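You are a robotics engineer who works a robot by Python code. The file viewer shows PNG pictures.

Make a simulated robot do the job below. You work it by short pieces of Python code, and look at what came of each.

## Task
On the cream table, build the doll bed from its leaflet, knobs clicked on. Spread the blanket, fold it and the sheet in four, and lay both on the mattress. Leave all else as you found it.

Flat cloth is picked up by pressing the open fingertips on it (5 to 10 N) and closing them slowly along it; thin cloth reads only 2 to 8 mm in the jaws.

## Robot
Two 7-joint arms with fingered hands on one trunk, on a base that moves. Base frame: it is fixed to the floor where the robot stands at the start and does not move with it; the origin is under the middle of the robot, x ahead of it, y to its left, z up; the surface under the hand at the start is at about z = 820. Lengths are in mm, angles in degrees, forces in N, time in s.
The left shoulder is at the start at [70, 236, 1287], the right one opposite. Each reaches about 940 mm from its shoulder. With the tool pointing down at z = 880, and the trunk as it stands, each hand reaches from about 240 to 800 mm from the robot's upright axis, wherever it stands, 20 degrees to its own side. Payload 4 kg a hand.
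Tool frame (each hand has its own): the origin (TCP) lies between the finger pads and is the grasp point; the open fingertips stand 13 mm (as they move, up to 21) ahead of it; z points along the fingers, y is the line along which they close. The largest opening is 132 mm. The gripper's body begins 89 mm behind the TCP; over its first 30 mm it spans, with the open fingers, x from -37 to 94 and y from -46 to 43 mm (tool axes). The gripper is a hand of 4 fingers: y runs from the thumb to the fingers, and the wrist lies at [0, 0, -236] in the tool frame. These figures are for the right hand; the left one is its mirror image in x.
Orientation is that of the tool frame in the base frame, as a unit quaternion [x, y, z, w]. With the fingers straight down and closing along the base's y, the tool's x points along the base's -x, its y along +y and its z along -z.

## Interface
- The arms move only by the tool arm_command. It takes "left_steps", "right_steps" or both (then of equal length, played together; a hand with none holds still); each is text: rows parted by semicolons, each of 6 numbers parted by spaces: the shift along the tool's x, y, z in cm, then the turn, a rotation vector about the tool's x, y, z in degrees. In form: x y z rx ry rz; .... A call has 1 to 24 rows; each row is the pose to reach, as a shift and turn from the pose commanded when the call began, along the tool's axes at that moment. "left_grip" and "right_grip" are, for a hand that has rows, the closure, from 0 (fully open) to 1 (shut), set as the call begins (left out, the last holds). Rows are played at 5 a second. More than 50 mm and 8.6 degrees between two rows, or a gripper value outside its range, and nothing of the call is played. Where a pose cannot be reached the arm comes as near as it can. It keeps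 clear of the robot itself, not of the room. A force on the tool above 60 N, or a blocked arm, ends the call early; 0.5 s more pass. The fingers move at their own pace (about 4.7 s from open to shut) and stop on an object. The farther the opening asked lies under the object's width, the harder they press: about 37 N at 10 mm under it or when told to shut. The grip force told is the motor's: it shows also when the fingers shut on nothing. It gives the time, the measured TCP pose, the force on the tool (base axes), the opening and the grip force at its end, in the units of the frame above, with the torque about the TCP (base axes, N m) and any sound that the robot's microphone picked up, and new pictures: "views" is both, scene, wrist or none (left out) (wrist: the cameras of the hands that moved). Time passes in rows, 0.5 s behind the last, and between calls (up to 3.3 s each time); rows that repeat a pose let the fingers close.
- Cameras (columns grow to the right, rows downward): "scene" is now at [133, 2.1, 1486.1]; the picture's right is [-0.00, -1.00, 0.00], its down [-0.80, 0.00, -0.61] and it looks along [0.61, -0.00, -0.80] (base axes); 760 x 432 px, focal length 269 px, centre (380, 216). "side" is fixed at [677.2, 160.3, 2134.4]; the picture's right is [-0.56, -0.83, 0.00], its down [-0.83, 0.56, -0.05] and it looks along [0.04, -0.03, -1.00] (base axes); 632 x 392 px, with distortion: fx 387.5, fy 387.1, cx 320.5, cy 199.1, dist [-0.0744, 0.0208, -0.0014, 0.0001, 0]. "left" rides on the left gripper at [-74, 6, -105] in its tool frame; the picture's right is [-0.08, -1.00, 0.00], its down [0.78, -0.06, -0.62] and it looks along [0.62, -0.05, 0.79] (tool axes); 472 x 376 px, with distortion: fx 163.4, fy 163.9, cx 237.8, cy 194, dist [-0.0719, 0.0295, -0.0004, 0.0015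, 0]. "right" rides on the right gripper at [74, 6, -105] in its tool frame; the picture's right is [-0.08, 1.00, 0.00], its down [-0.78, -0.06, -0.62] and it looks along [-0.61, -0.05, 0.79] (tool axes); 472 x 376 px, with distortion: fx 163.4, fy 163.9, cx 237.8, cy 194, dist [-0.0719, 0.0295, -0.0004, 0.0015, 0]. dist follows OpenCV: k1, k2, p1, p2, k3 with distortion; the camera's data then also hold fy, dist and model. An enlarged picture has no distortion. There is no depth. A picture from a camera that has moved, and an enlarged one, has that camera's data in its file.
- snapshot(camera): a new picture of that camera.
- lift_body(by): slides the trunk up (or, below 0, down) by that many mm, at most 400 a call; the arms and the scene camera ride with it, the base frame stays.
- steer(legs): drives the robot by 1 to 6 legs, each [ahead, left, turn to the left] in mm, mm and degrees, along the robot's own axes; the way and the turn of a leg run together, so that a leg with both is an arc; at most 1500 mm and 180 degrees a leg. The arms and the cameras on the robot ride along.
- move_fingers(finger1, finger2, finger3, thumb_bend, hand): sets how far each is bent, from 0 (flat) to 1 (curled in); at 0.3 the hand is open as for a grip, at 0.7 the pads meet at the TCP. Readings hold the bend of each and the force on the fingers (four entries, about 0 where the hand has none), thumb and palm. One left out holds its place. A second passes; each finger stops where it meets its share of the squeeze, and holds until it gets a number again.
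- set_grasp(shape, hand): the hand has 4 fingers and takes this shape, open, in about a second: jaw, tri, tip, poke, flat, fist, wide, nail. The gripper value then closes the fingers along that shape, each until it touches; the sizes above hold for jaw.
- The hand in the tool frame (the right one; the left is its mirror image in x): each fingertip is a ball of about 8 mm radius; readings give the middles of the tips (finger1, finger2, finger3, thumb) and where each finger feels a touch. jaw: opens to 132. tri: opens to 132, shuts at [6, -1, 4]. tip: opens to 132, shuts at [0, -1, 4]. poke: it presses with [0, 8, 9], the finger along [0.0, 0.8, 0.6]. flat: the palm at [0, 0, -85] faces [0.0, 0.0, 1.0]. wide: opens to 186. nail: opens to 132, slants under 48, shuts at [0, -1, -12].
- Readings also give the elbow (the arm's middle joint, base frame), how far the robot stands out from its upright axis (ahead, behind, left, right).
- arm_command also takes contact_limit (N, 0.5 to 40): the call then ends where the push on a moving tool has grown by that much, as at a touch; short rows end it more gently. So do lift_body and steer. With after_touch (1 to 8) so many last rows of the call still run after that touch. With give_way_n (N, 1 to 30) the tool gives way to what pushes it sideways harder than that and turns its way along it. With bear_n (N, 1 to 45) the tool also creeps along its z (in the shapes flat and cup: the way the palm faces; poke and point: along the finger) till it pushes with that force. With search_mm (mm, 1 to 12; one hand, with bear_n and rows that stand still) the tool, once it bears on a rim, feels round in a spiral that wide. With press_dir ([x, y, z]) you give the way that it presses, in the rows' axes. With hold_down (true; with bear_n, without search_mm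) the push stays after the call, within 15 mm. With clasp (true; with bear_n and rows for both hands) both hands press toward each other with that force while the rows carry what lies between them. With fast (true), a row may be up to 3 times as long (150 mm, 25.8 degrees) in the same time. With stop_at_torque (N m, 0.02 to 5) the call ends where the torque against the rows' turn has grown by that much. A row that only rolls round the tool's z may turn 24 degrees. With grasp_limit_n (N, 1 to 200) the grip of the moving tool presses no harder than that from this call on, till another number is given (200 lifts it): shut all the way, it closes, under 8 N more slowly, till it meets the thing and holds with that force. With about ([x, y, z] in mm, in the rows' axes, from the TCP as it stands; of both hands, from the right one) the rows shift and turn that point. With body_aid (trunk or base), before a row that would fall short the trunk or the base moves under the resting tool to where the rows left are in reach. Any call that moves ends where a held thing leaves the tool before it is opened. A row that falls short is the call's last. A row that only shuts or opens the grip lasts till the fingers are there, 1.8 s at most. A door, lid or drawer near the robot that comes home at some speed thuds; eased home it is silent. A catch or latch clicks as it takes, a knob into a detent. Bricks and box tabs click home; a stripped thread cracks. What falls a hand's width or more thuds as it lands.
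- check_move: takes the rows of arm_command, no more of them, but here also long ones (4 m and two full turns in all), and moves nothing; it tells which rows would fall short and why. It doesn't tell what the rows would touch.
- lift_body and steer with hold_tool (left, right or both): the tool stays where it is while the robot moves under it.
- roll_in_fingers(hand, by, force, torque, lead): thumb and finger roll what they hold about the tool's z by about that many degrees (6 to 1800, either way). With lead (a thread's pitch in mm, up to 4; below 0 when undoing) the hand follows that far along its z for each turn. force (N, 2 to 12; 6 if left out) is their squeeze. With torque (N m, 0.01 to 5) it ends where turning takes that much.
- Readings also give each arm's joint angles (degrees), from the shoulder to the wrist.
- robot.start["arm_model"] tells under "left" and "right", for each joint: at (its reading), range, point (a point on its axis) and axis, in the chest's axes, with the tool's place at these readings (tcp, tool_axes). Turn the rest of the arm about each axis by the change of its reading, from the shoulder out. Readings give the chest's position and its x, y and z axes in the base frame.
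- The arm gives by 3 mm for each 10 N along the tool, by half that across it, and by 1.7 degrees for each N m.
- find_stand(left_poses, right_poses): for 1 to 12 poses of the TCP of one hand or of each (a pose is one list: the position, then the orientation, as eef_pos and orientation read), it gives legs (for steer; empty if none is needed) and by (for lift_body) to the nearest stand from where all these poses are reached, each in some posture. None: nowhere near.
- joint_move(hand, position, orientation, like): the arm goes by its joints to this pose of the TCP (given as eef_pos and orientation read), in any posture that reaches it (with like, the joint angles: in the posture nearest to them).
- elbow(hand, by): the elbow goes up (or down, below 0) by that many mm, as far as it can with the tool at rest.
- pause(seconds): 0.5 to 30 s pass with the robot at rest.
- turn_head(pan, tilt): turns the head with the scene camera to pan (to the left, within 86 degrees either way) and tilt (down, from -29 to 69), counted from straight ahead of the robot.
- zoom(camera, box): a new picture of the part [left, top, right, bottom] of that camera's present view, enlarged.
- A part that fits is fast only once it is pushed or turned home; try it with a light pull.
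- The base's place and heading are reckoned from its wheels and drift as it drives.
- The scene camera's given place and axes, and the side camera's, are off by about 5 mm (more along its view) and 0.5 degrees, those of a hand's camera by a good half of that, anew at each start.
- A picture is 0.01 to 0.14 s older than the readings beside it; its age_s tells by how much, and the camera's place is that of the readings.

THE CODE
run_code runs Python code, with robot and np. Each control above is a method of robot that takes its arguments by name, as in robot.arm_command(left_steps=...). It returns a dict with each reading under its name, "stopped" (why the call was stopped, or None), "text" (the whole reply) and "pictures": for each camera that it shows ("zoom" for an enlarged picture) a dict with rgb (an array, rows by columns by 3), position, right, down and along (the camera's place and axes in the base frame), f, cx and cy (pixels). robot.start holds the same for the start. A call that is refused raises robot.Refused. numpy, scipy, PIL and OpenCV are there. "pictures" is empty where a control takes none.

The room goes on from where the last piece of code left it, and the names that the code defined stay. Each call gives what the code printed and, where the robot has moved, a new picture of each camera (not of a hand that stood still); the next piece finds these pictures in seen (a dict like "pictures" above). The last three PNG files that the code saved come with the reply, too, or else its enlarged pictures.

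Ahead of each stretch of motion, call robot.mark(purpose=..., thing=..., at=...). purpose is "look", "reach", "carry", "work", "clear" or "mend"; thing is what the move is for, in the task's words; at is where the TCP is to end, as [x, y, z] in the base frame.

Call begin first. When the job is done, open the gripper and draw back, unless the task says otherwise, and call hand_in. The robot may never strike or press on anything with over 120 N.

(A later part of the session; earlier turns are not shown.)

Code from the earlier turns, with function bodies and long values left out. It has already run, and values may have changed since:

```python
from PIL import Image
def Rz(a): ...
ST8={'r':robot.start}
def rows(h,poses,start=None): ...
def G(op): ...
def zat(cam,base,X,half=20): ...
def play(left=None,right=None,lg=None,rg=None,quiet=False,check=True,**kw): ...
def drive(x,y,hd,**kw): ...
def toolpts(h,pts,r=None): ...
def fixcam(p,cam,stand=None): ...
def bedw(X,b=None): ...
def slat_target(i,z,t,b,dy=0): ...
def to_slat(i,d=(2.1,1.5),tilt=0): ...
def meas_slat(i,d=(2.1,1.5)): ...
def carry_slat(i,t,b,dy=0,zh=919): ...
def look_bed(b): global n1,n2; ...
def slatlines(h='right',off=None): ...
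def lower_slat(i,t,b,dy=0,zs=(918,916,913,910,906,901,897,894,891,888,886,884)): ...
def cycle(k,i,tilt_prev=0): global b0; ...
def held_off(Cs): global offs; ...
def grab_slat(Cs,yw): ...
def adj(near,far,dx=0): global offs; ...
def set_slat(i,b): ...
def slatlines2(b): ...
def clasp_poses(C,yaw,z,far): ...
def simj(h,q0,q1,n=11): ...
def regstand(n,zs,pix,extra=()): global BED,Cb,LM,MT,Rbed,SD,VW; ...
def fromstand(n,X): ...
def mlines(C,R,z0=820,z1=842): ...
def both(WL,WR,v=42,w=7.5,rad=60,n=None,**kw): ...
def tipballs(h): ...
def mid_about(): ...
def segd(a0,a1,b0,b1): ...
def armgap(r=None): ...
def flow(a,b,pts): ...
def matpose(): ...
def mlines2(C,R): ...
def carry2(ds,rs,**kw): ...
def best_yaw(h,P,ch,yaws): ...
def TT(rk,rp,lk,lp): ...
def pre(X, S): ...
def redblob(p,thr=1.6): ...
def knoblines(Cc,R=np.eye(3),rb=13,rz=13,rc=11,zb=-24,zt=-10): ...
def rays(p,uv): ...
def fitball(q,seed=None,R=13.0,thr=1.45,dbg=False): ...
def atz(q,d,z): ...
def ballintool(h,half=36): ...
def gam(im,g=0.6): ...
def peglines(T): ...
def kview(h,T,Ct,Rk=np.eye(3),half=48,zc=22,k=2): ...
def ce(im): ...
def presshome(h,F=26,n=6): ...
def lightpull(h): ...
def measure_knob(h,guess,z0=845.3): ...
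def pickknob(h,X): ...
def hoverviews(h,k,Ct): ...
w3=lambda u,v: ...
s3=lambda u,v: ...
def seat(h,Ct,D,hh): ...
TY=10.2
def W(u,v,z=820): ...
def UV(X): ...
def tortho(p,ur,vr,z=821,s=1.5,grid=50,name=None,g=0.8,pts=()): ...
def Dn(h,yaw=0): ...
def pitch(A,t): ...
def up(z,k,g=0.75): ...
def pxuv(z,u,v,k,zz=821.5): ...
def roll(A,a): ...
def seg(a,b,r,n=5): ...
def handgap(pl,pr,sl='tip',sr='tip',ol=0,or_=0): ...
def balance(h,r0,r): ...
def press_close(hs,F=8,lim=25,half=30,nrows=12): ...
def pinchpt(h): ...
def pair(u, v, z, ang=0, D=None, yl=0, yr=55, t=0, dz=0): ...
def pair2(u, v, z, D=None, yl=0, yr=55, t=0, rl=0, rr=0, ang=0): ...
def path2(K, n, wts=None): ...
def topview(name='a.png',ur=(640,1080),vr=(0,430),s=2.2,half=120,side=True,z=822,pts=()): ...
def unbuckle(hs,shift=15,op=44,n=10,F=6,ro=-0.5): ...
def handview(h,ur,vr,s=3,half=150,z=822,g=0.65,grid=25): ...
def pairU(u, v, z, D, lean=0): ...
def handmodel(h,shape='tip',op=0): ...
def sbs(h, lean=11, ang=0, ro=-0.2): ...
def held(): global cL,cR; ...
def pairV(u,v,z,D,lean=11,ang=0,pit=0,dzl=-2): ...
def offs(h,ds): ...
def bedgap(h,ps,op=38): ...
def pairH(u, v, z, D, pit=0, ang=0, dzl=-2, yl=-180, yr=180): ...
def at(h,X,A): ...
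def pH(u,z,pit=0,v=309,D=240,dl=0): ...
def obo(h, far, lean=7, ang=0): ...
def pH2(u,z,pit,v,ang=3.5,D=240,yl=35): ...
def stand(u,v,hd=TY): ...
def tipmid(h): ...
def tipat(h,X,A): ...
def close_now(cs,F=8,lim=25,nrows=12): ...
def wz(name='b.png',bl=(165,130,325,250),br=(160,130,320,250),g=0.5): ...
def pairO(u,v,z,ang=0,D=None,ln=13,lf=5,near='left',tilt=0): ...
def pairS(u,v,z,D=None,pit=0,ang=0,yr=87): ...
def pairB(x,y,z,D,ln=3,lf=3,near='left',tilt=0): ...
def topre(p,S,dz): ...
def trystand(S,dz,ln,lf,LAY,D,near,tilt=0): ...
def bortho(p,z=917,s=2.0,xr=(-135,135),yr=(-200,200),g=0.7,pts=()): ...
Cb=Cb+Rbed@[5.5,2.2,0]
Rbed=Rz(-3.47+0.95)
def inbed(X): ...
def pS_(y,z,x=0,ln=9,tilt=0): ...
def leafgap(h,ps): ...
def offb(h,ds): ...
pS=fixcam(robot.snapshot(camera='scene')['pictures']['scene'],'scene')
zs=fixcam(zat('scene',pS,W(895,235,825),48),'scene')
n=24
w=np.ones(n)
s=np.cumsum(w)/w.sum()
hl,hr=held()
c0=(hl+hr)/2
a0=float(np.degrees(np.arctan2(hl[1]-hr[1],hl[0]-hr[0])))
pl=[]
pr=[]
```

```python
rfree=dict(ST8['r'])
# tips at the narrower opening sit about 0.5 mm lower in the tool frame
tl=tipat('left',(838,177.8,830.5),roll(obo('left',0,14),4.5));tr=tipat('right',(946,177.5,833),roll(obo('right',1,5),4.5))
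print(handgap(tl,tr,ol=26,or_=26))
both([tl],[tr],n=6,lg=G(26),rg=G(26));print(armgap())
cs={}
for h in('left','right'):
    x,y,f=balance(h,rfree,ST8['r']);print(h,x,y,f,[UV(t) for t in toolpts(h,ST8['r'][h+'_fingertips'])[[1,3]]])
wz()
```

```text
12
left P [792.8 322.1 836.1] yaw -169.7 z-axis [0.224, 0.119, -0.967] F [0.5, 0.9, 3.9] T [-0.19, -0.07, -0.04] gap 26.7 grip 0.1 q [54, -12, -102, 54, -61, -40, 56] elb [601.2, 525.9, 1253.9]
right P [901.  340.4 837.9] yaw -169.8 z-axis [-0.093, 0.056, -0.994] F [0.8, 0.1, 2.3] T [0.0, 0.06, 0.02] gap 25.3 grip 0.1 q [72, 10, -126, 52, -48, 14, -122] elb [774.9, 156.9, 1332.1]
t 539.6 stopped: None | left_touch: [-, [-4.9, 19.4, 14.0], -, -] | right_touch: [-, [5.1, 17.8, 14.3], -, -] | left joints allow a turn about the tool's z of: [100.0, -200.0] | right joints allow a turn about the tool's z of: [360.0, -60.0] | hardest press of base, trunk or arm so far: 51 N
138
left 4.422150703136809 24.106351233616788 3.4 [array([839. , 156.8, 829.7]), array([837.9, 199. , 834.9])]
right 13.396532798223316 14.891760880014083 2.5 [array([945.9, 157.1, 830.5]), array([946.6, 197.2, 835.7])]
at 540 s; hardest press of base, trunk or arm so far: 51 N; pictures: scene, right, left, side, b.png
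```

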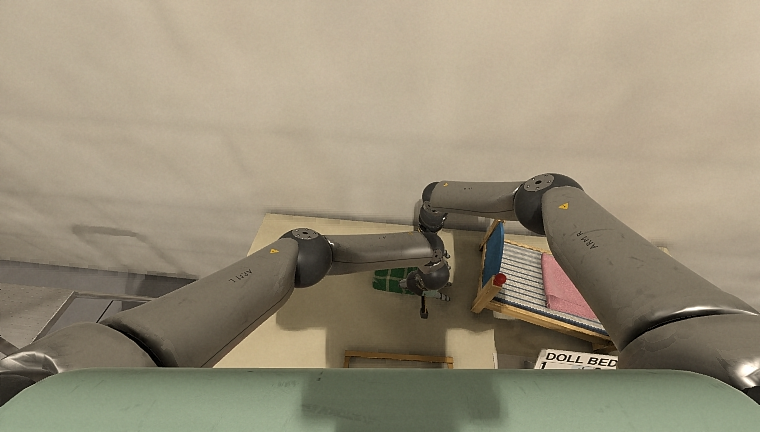

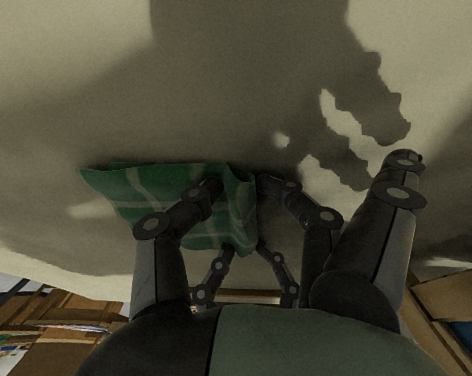

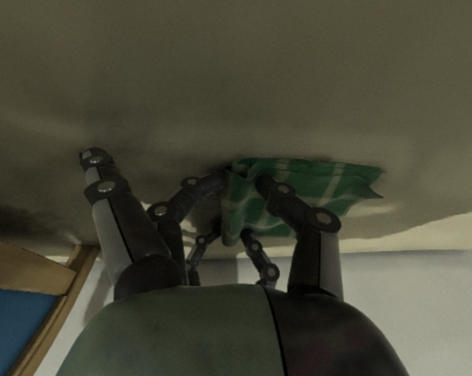

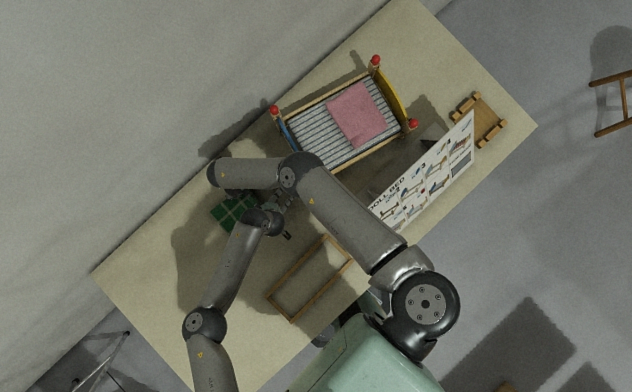

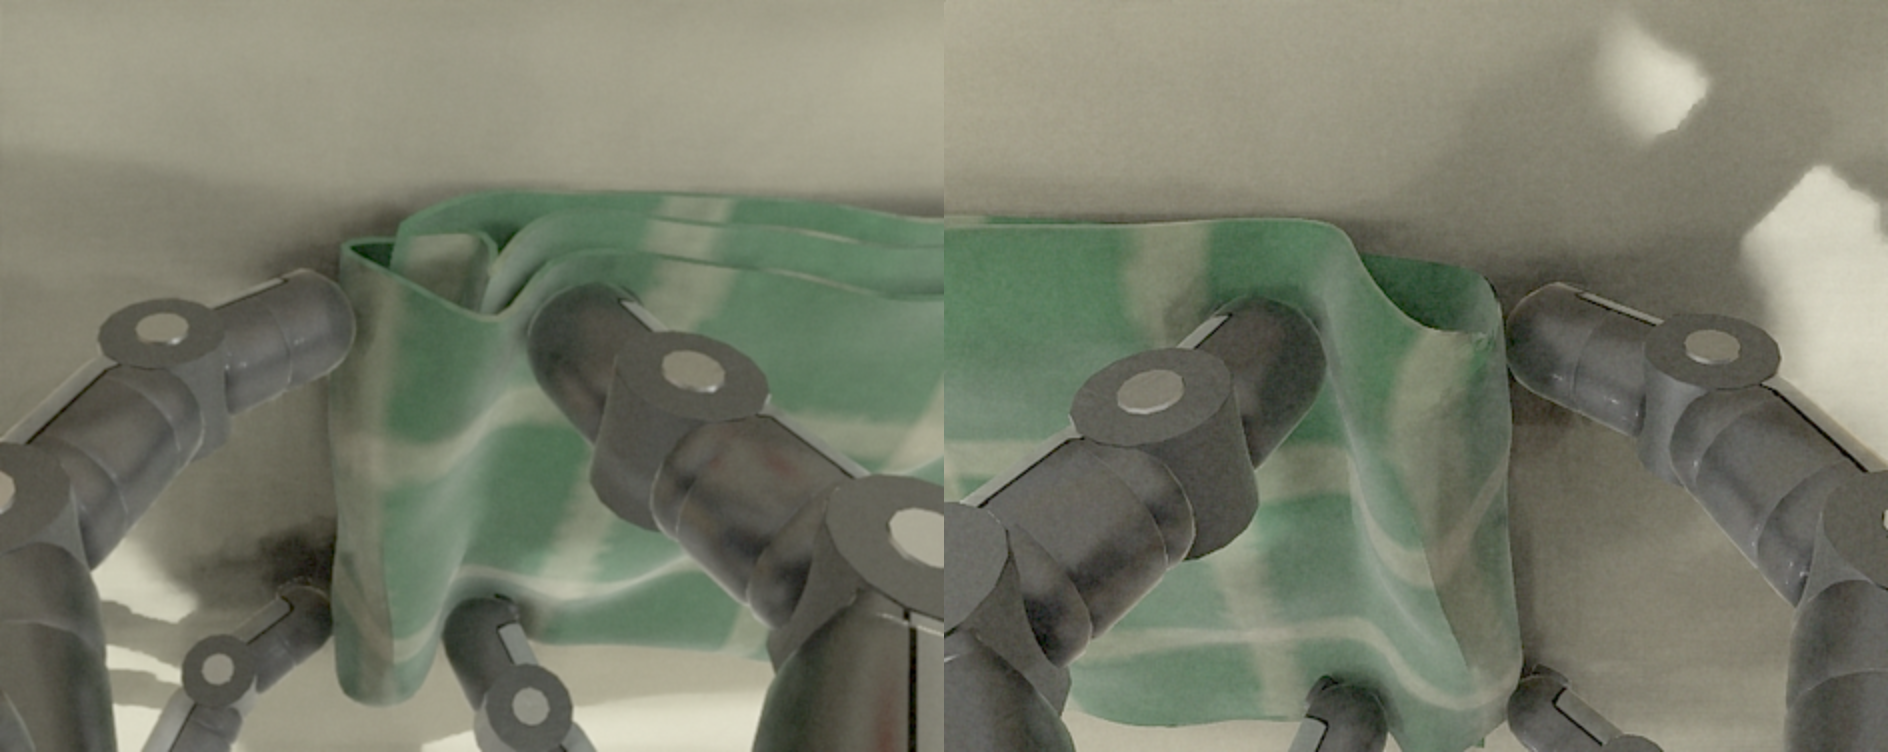

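```python
close_now({'left':-1.2,'right':-1.2},F=6,nrows=9)
wz()
```

```text
left P [792.7 321.6 836. ] yaw -169.5 z-axis [0.23, 0.102, -0.968] F [0.1, 0.4, 5.5] T [-0.09, -0.03, -0.06] gap 3.0 grip 25.2 q [54, -11, -102, 56, -60, -40, 56] elb [601.1, 531.1, 1252.8]
right P [901.4 337.5 839.1] yaw -170.2 z-axis [-0.085, 0.037, -0.996] F [0.7, -3.5, 8.7] T [-0.08, 0.06, 0.01] gap 1.2 grip 8.9 q [73, 9, -126, 51, -49, 14, -122] elb [774.0, 160.9, 1332.0]
t 542.3 stopped: None | left_mean force: [-0.23, 0.91, 5.5] | right_mean force: [0.27, -1.55, 6.76] | right_touch: [-, [5.3, 7.5, 15.8], -, -] | left joints allow a turn about the tool's z of: [110.0, -200.0] | right joints allow a turn about the tool's z of: [360.0, -60.0] | hardest press of base, trunk or arm so far: 51 N
[0.3, 0.0, 0.0, 0.0, 0.1, 0.0] [[-22.7, 90.6, -2.9], [-0.1, 2.8, 4.7], [23.2, 92.3, -1.8], [-0.1, -13.7, 2.6]]
[0.0, 8.6, 0.0, 0.0, 0.1, 0.0] [[22.2, 102.9, -11.4], [0.6, 8.7, 7.5], [-23.1, 101.9, -12.1], [-0.3, -17.0, 6.0]]
at 543 s; hardest press of base, trunk or arm so far: 51 N; pictures: scene, right, left, side, b.png
```

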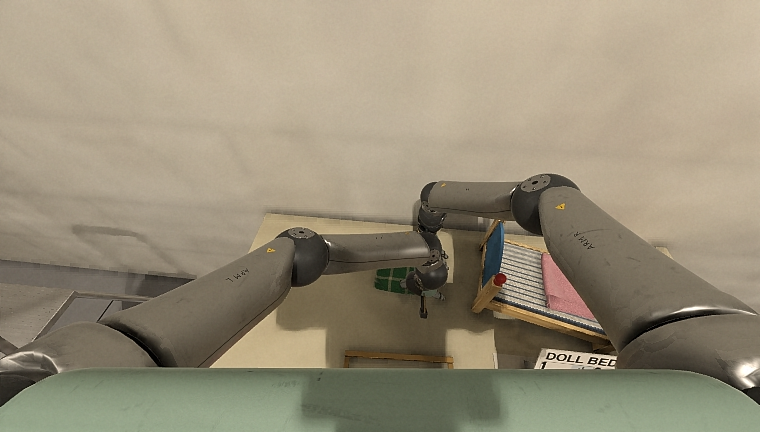

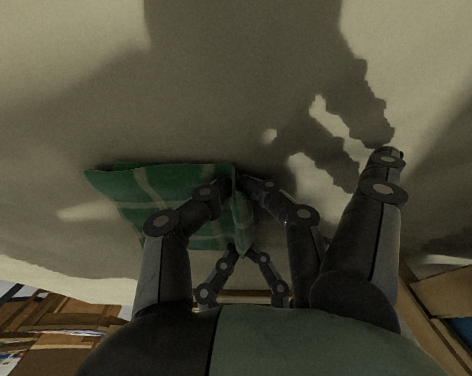

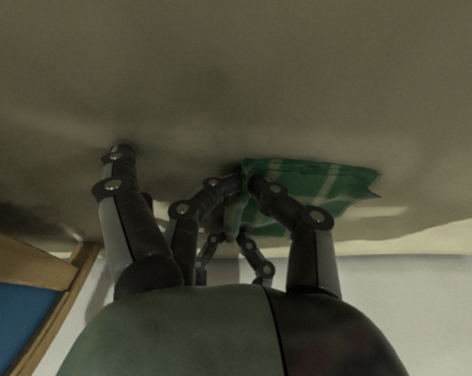

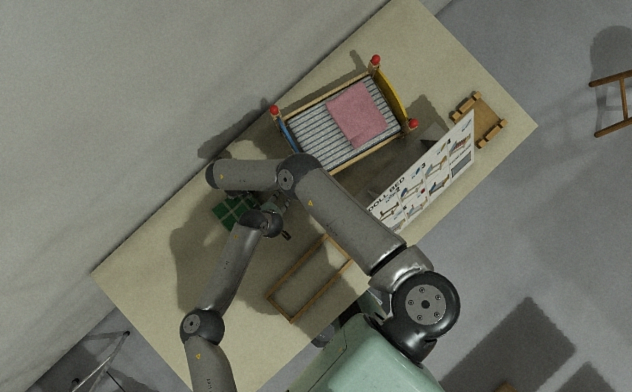

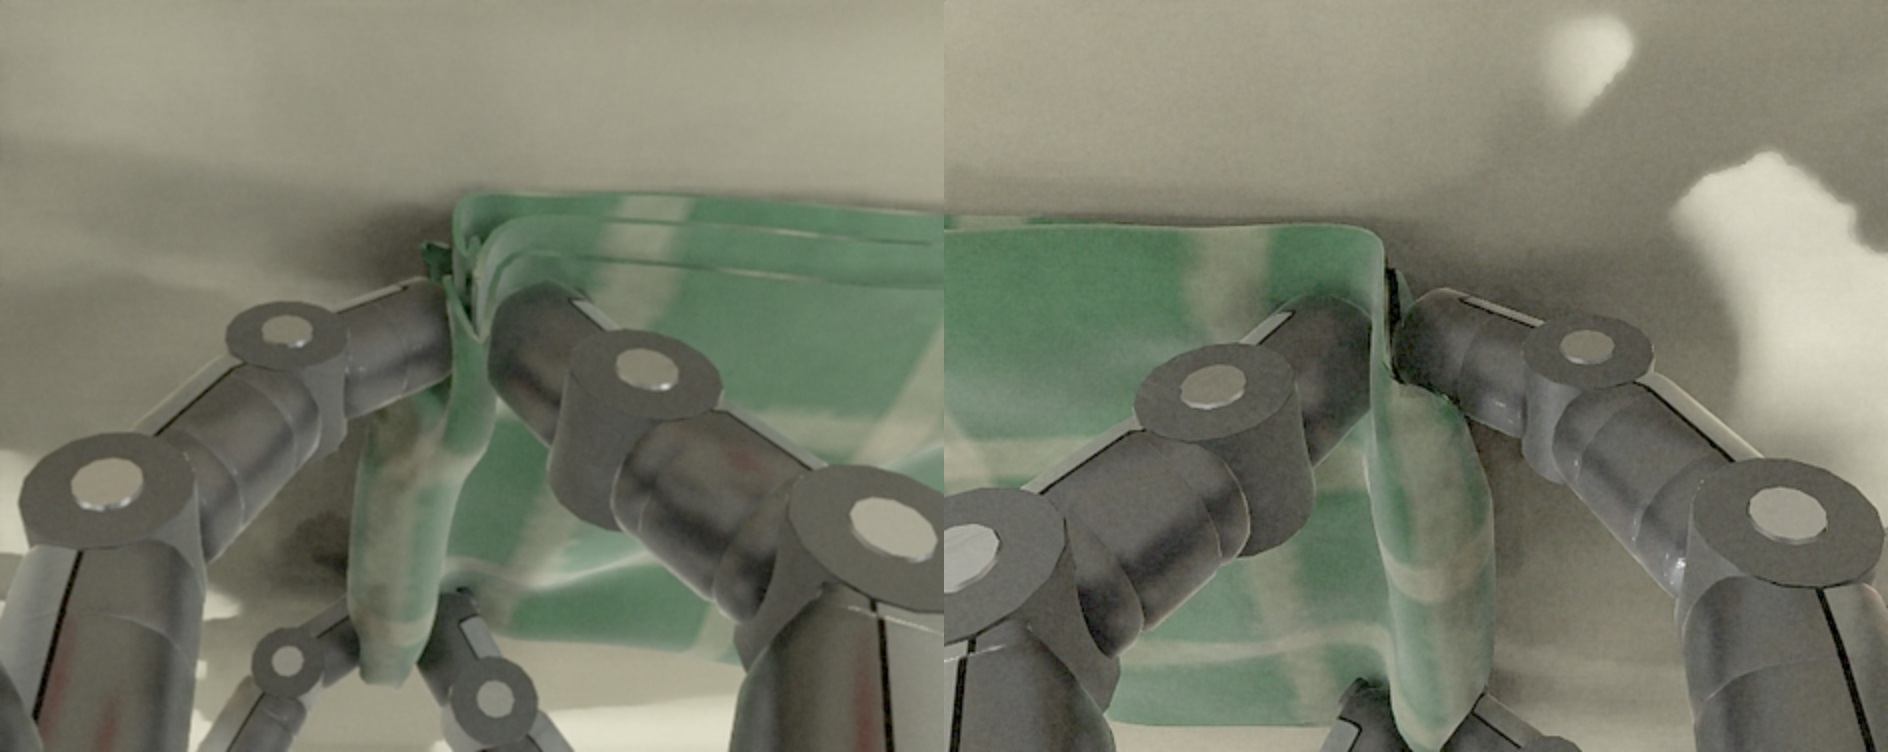

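```python
ds=[(0,0,1.5),(0,0,2),(0,0,2),(0,0,2),(0,0,2),(0,0,2)]
play(offs('left',ds),offs('right',ds),rg=1.0,grasp_limit_n=25,views='wrist')
r=ST8['r']
for h in('left','right'): print(r[h+'_finger forces'],r[h+'_fingertips'])
wz()
```

```text
left P [793.2 321.5 837.2] yaw -169.4 z-axis [0.23, 0.094, -0.969] F [-0.4, -0.2, 3.9] T [-0.39, -0.08, -0.07] gap 3.0 grip 24.9 q [54, -11, -102, 56, -60, -40, 56] elb [601.0, 534.0, 1254.1]
right P [900.4 340.5 838.5] yaw -170.0 z-axis [-0.088, 0.039, -0.995] F [0.0, -0.6, 0.9] T [-0.03, 0.07, 0.01] gap 1.8 grip 24.8 q [73, 9, -126, 51, -48, 14, -122] elb [773.8, 162.1, 1332.0]
t 544.5 stopped: None | left_mean force: [-0.41, -0.15, 3.88] | left_touch: [[-25.5, 85.0, 6.5], -, -, -] | right_mean force: [0.02, -0.51, 0.71] | right_touch: [[23.7, 78.6, 10.1], -, -, -] | left joints allow a turn about the tool's z of: [110.0, -200.0] | right joints allow a turn about the tool's z of: [360.0, -60.0] | hardest press of base, trunk or arm so far: 51 N
[2.5, 0.1, 0.0, 0.1, 0.0, 0.0] [[-22.9, 82.9, 0.8], [-0.1, 2.8, 4.7], [23.5, 78.6, 4.5], [-0.1, -13.7, 2.6]]
[1.2, 0.0, 0.1, 0.0, 0.1, 0.1] [[23.1, 78.7, 3.2], [-0.1, 4.0, 5.4], [-23.1, 80.8, 2.6], [0.1, -13.4, 2.8]]
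at 544 s; hardest press of base, trunk or arm so far: 51 N; pictures: scene, side, b.png
```

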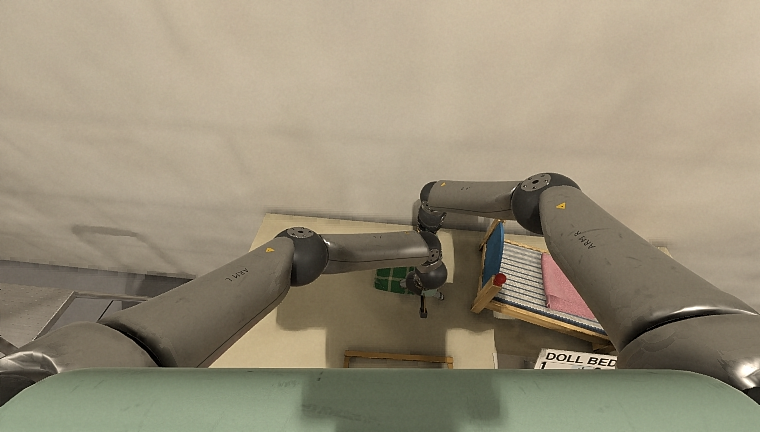

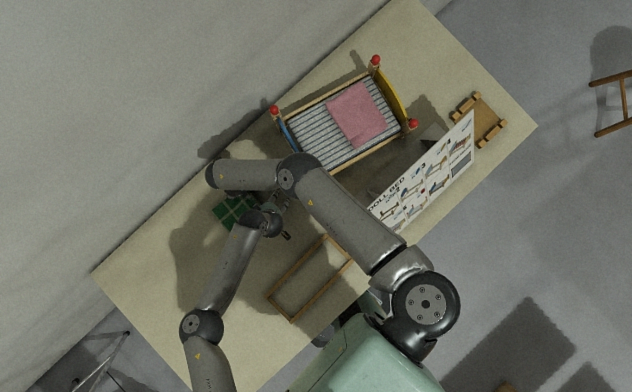

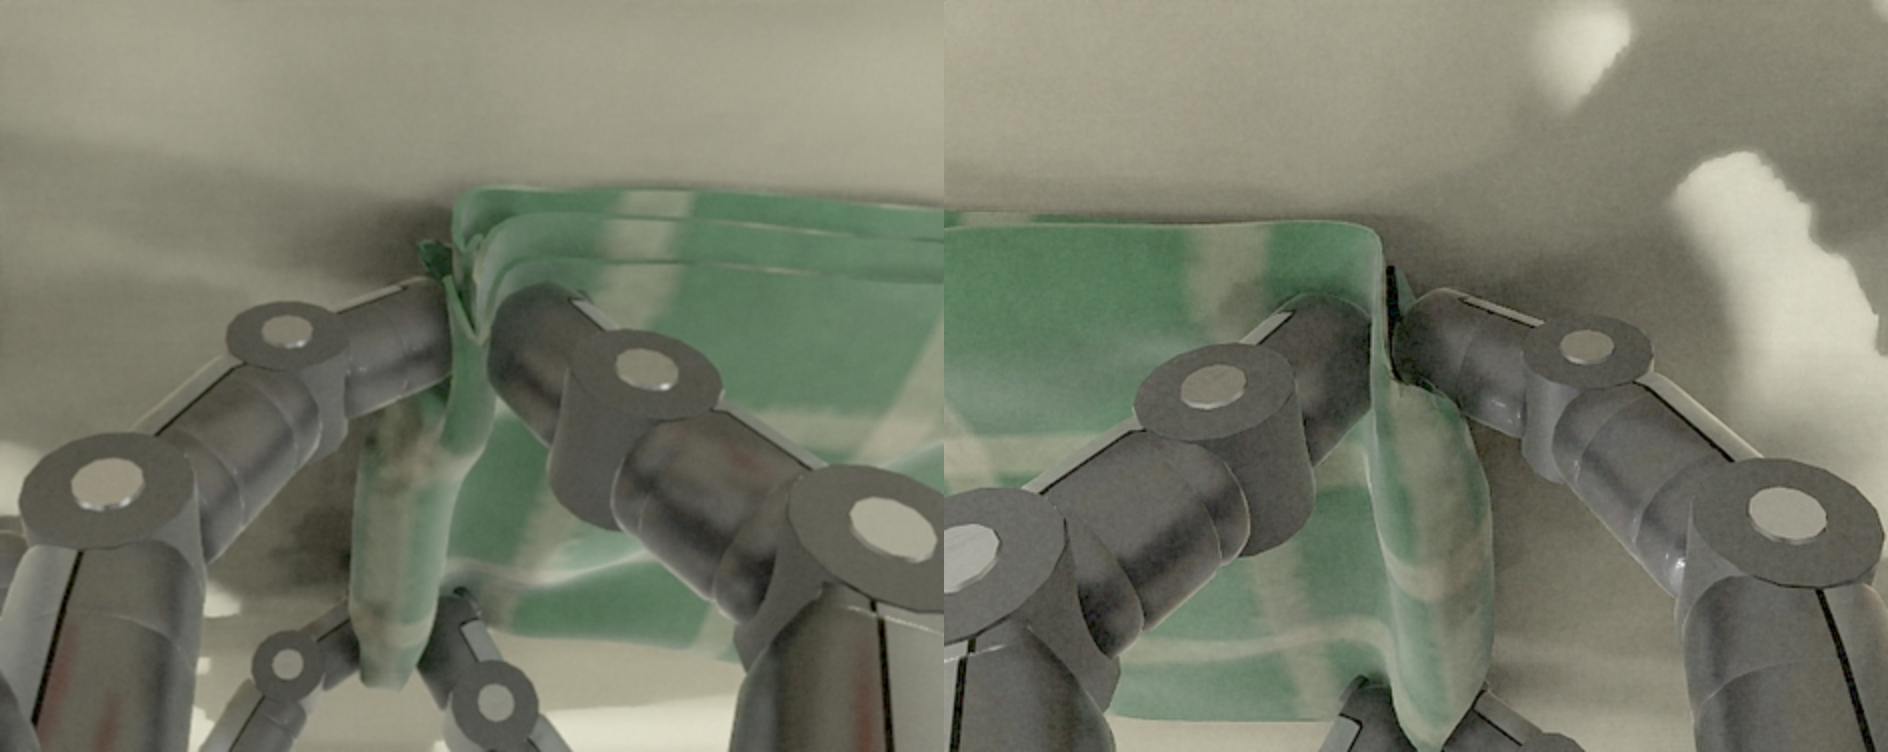

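```python
cL=pinchpt('left');cR=pinchpt('right');hl,hr=held();Db=float(np.linalg.norm((hl-hr)[:2]));ub=float((hl[0]+hr[0])/2);vb=float((hl[1]+hr[1])/2);print(hl,hr,Db)
LAYB=((135,1215),(135,1090),(152,1062),(130,1040),(80,990),(25,948))
for S in ((368,-50,10),(368,-20,7),(368,0,3),(368,-80,12)):
    print(S,trystand(stand(*S),0,14,5,LAYB,Db,'left'))
```

```text
[838.3 181.6 833.9] [946.2 180.6 834.7] 107.9027914369264
(368, -50, 10) ('every row is in reach', [16, 18])
(368, -20, 7) ('every row is in reach', [16, 19])
(368, 0, 3) ('every row is in reach', [16, 18])
(368, -80, 12) ('every row is in reach', [19, 19])
at 544 s; hardest press of base, trunk or arm so far: 51 N; pictures: scene, side
```

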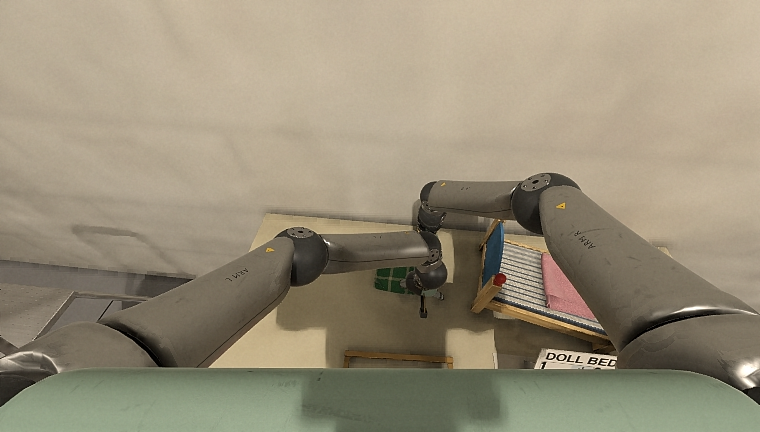

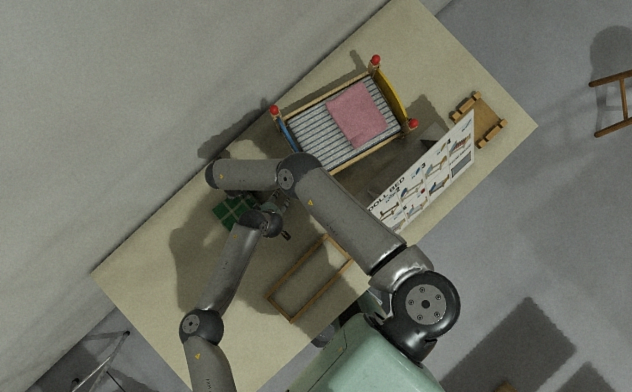

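```python
Sb2=stand(368,-50,10)
k0=pairB(0,132,1222,Db,14,5,'left')
K=[pairO(ub,vb+4,850,0,Db,14,5,'left',tilt=2),pairO(ub,vb+25,895,0,Db,14,5,'left'),pairO(ub,vb+60,965,-1,Db,14,5,'left'),pairO(ub+3,vb+80,1060,-3,Db,14,5,'left'),[topre(k0[0],Sb2,0),topre(k0[1],Sb2,0)]]
pl,pr=path2(K,17);print([handgap(a,b) for a,b in zip(pl,pr)],UV(pr[-1][0]))
robot.mark(purpose='carry',thing='blanket',at=np.round(pairB(0,25,948,Db,14,5,'left')[0][0]).tolist())
play(pl,pr,views='wrist');print(held(),armgap())
wz(bl=(170,80,310,210),br=(170,80,310,210))
```

```text
[12, 12, 12, 12, 12, 12, 12, 12, 12, 12, 12, 12, 12, 12, 12, 12, 12] [ 949.9  263.9 1226.1]
left P [ 779.5  418.5 1221.7] yaw -175.9 z-axis [0.24, 0.019, -0.971] F [1.3, 0.7, 0.2] T [-0.11, -0.07, -0.03] gap 2.5 grip 11.2 q [118, 10, -106, 113, -69, 7, 90] elb [604.1, 666.0, 1608.0]
right P [ 888.9  428.6 1226.1] yaw -175.8 z-axis [-0.09, -0.005, -0.996] F [-1.6, -0.3, -0.6] T [0.06, 0.06, 0.03] gap 1.8 grip 25.5 q [116, 7, -119, 75, -73, 36, -101] elb [764.2, 176.8, 1588.9]
t 548.3 stopped: None | left joints allow a turn about the tool's z of: [280.0, -80.0] | right joints allow a turn about the tool's z of: [280.0, -90.0] | hardest press of base, trunk or arm so far: 51 N
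(array([ 842.9,  280.6, 1217.9]), array([ 950.9,  269.1, 1222. ])) 144
at 549 s; hardest press of base, trunk or arm so far: 51 N; pictures: scene, right, left, side, b.png
```

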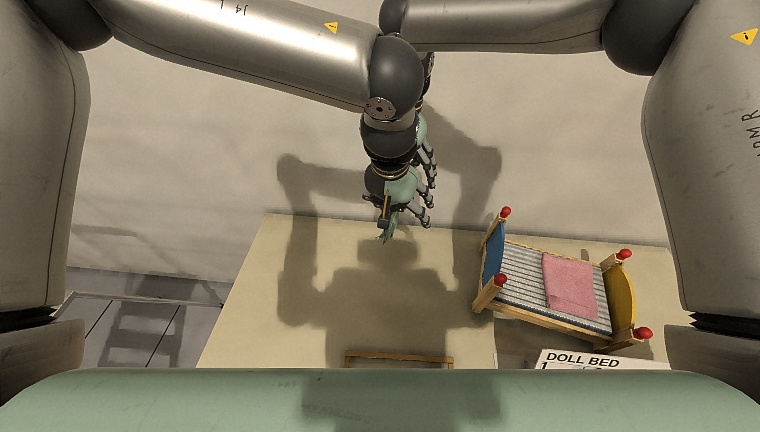

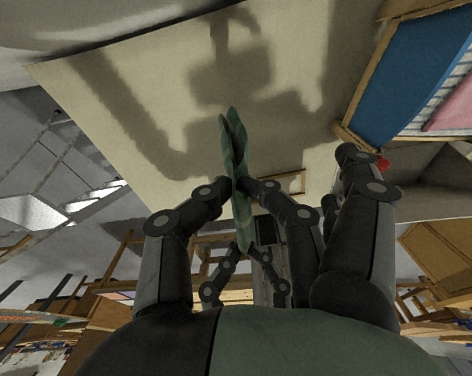

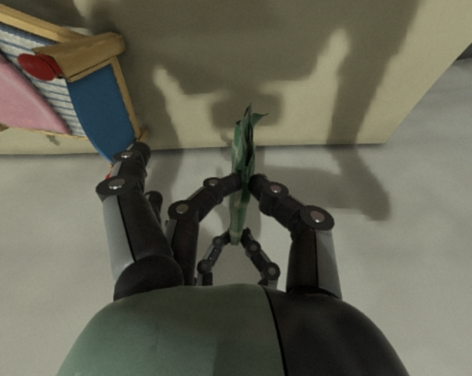

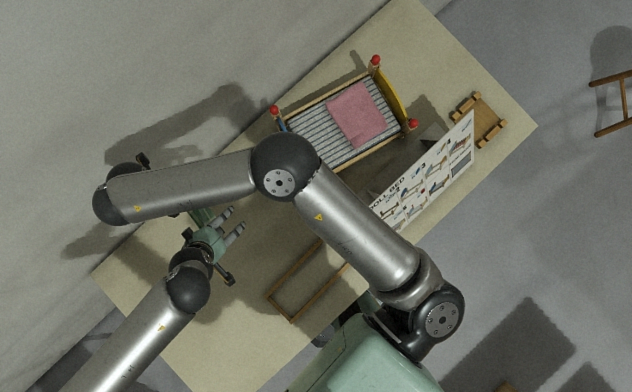

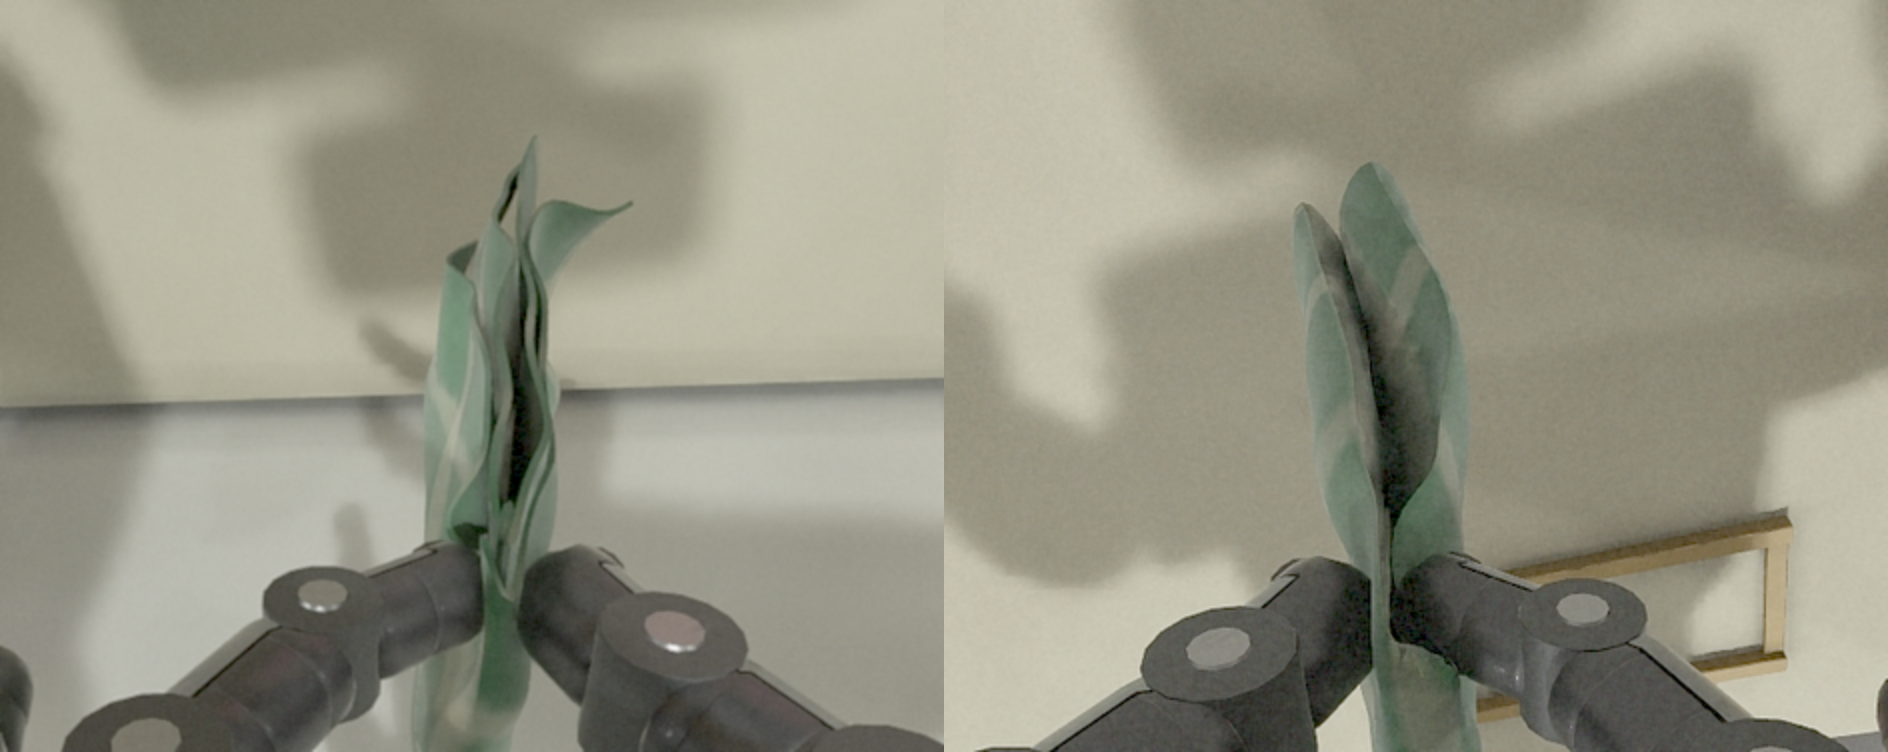

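```python
drive(*Sb2);print([inbed(x) for x in held()],armgap())
pS=fixcam(robot.snapshot(camera='scene')['pictures']['scene'],'scene');zs=fixcam(zat('scene',pS,bedw([0,0,930]),105),'scene')
zl=fixcam(robot.snapshot(camera='left')['pictures']['left'],'left');zr=fixcam(robot.snapshot(camera='right')['pictures']['right'],'right')
Image.fromarray(np.vstack([np.hstack([bortho(zs,s=2.3),bortho(zl,s=2.3)]),np.hstack([bortho(zr,s=2.3),bortho(zl,z=1030,s=2.3)])])).save('a.png')
```

```text
left P [ 844.3   74.4 1222. ] yaw 176.9 z-axis [0.24, -0.011, -0.971] F [1.5, 0.7, 0.1] T [-0.14, -0.04, -0.03] gap 2.5 grip 11.4 q [118, 10, -106, 113, -69, 7, 90] elb [701.1, 344.1, 1607.9]
right P [ 954.4   70.4 1225.4] yaw 177.0 z-axis [-0.09, 0.008, -0.996] F [-1.6, -0.3, -0.4] T [0.08, 0.07, 0.04] gap 1.8 grip 25.1 q [116, 7, -119, 75, -73, 36, -101] elb [799.0, -162.0, 1589.0]
t 551.7 stopped: None | hardest press of base, trunk or arm so far: 51 N
[372.8, 19.0, 9.7] [377.3, 16.1, 1451.7]
[array([ -53.1,  132.4, 1217.7]), array([  55.3,  131.7, 1221.3])] 143
at 552 s; hardest press of base, trunk or arm so far: 51 N; pictures: scene, right, left, side, a.png
```

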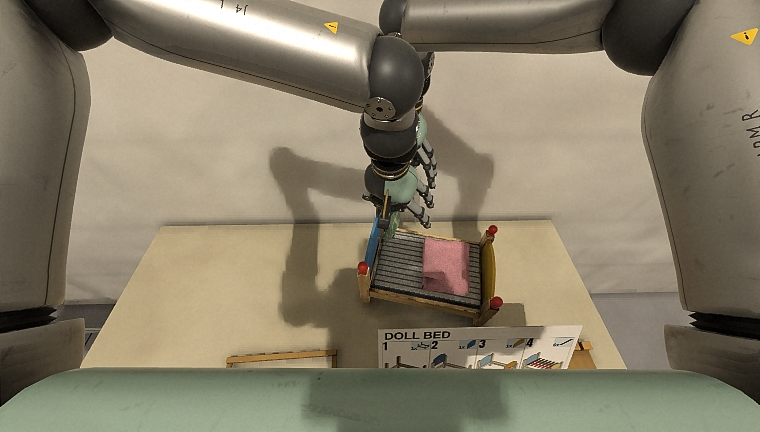

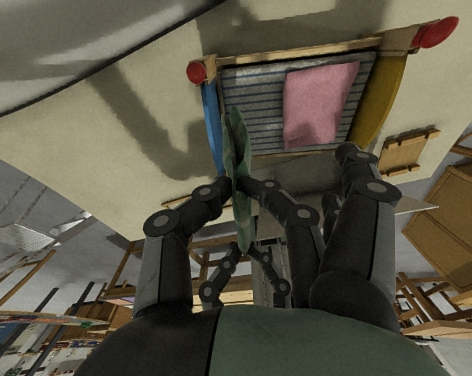

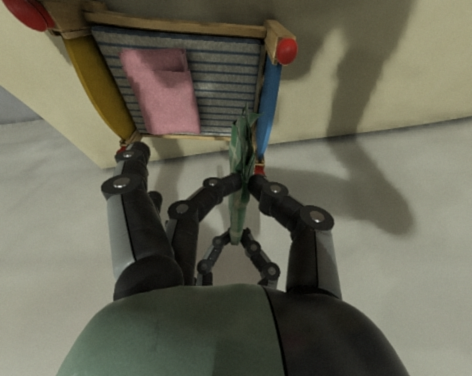

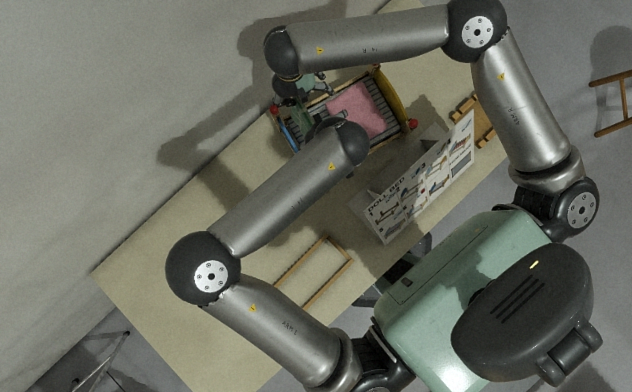

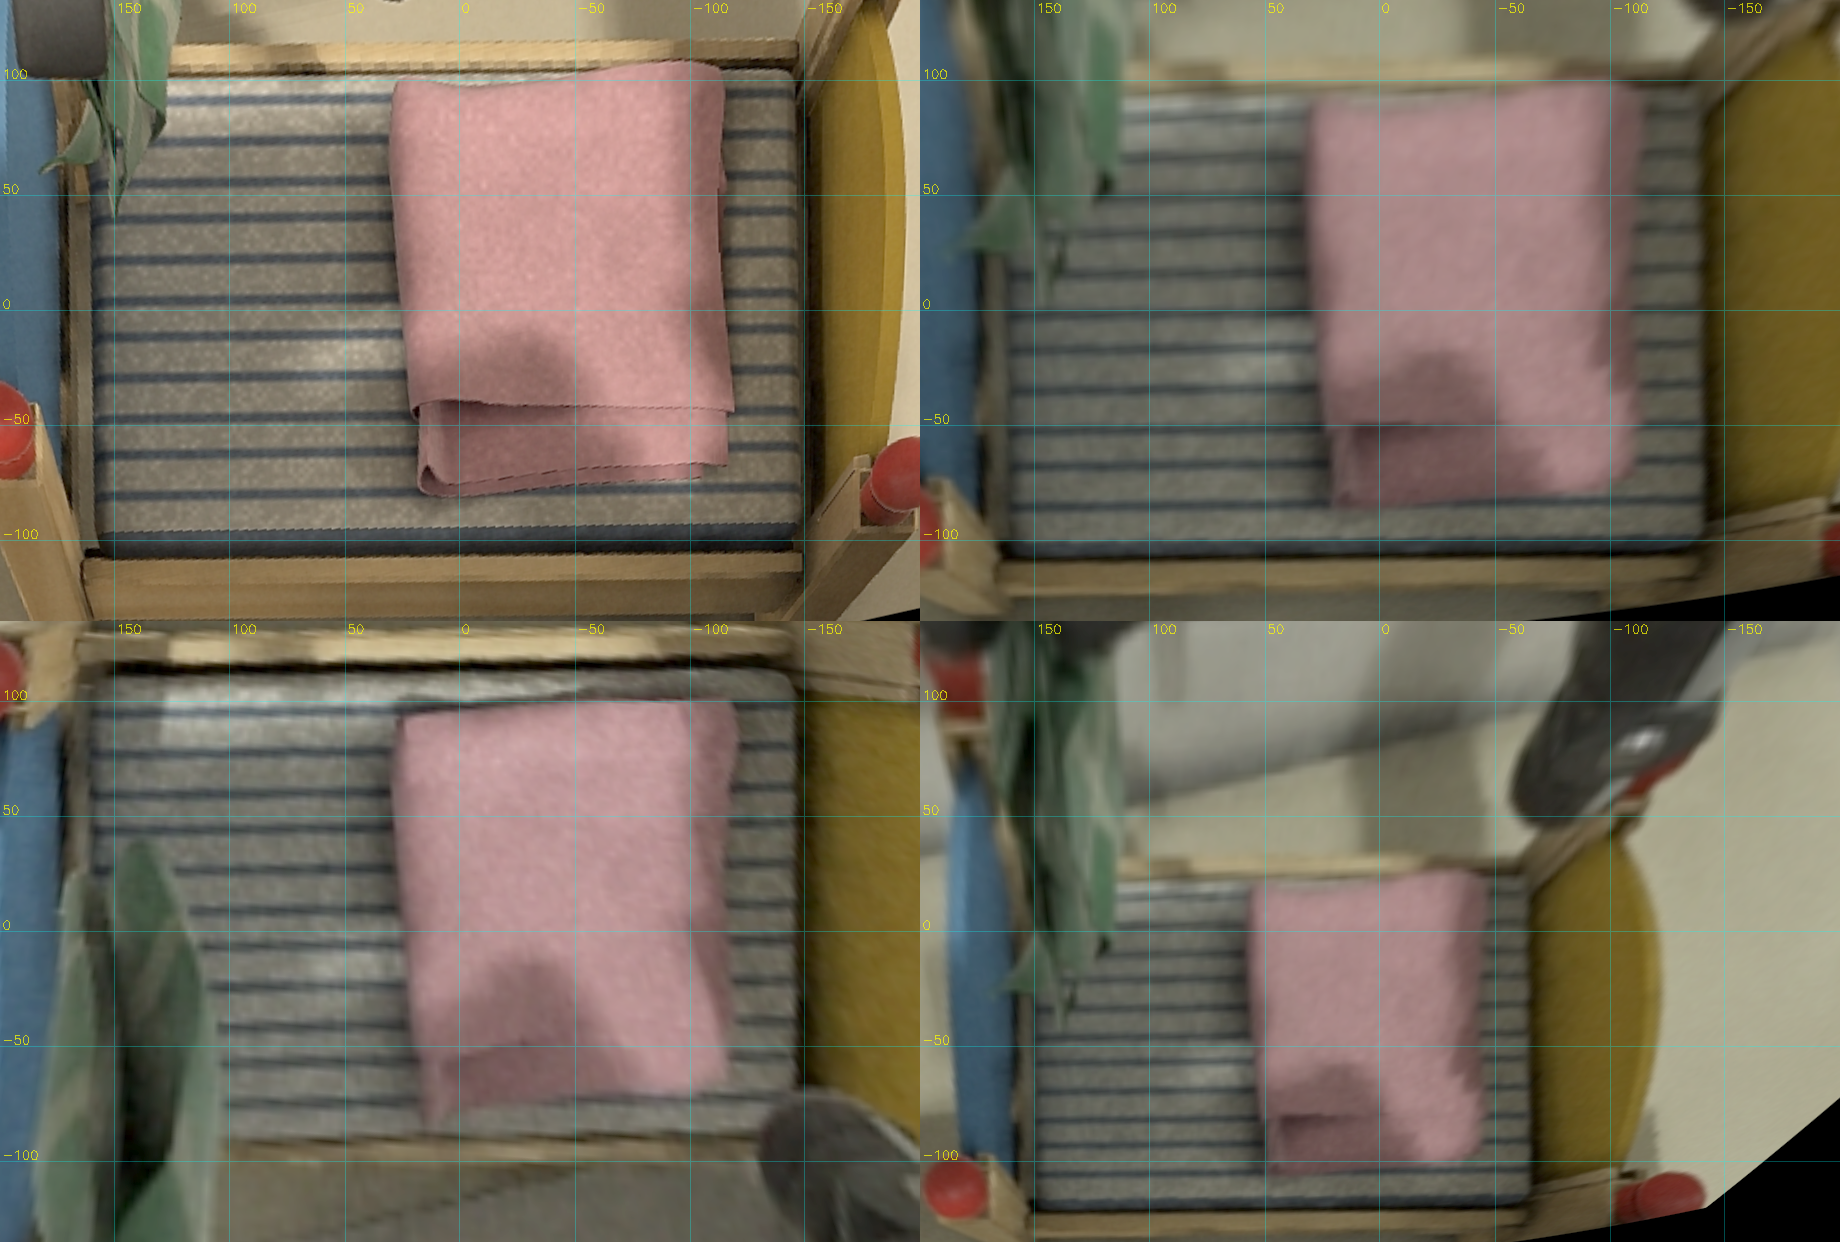

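```python
Cb=Cb+Rbed@[4,7,0];Rbed=Rz(-3.47+0.95+0.7);BA=-3.47+0.95+0.7-TY
def pB_(y,z,x=0,tilt=0): return pairB(x,y,z,Db,14,5,'left',tilt)
K=[pB_(130,1160),pB_(138,1105),pB_(148,1078),pB_(152,1068)]
pl,pr=path2(K,10)
play(pl,pr,views='wrist');print([inbed(x) for x in held()],armgap())
wz(bl=(150,50,330,200),br=(150,50,330,200),g=0.6)
```

```text
left P [ 846.9  100.4 1069.3] yaw 178.4 z-axis [0.238, -0.007, -0.971] F [0.2, 0.7, 0.4] T [-0.12, -0.05, -0.01] gap 2.5 grip 10.9 q [103, 9, -119, 109, -60, -11, 87] elb [733.1, 344.9, 1513.9]
right P [ 956.5  100.7 1072.3] yaw 178.1 z-axis [-0.084, 0.005, -0.996] F [-0.5, -0.2, -0.2] T [0.07, 0.05, 0.04] gap 1.8 grip 24.7 q [100, 1, -124, 67, -63, 26, -100] elb [817.0, -122.0, 1493.0]
t 554.9 stopped: None | left joints allow a turn about the tool's z of: [270.0, -90.0] | right joints allow a turn about the tool's z of: [280.0, -90.0] | hardest press of base, trunk or arm so far: 51 N
[array([ -53.9,  152.2, 1065. ]), array([  53.9,  154.4, 1068.2])] 143
at 555 s; hardest press of base, trunk or arm so far: 51 N; pictures: scene, right, left, side, b.png
```

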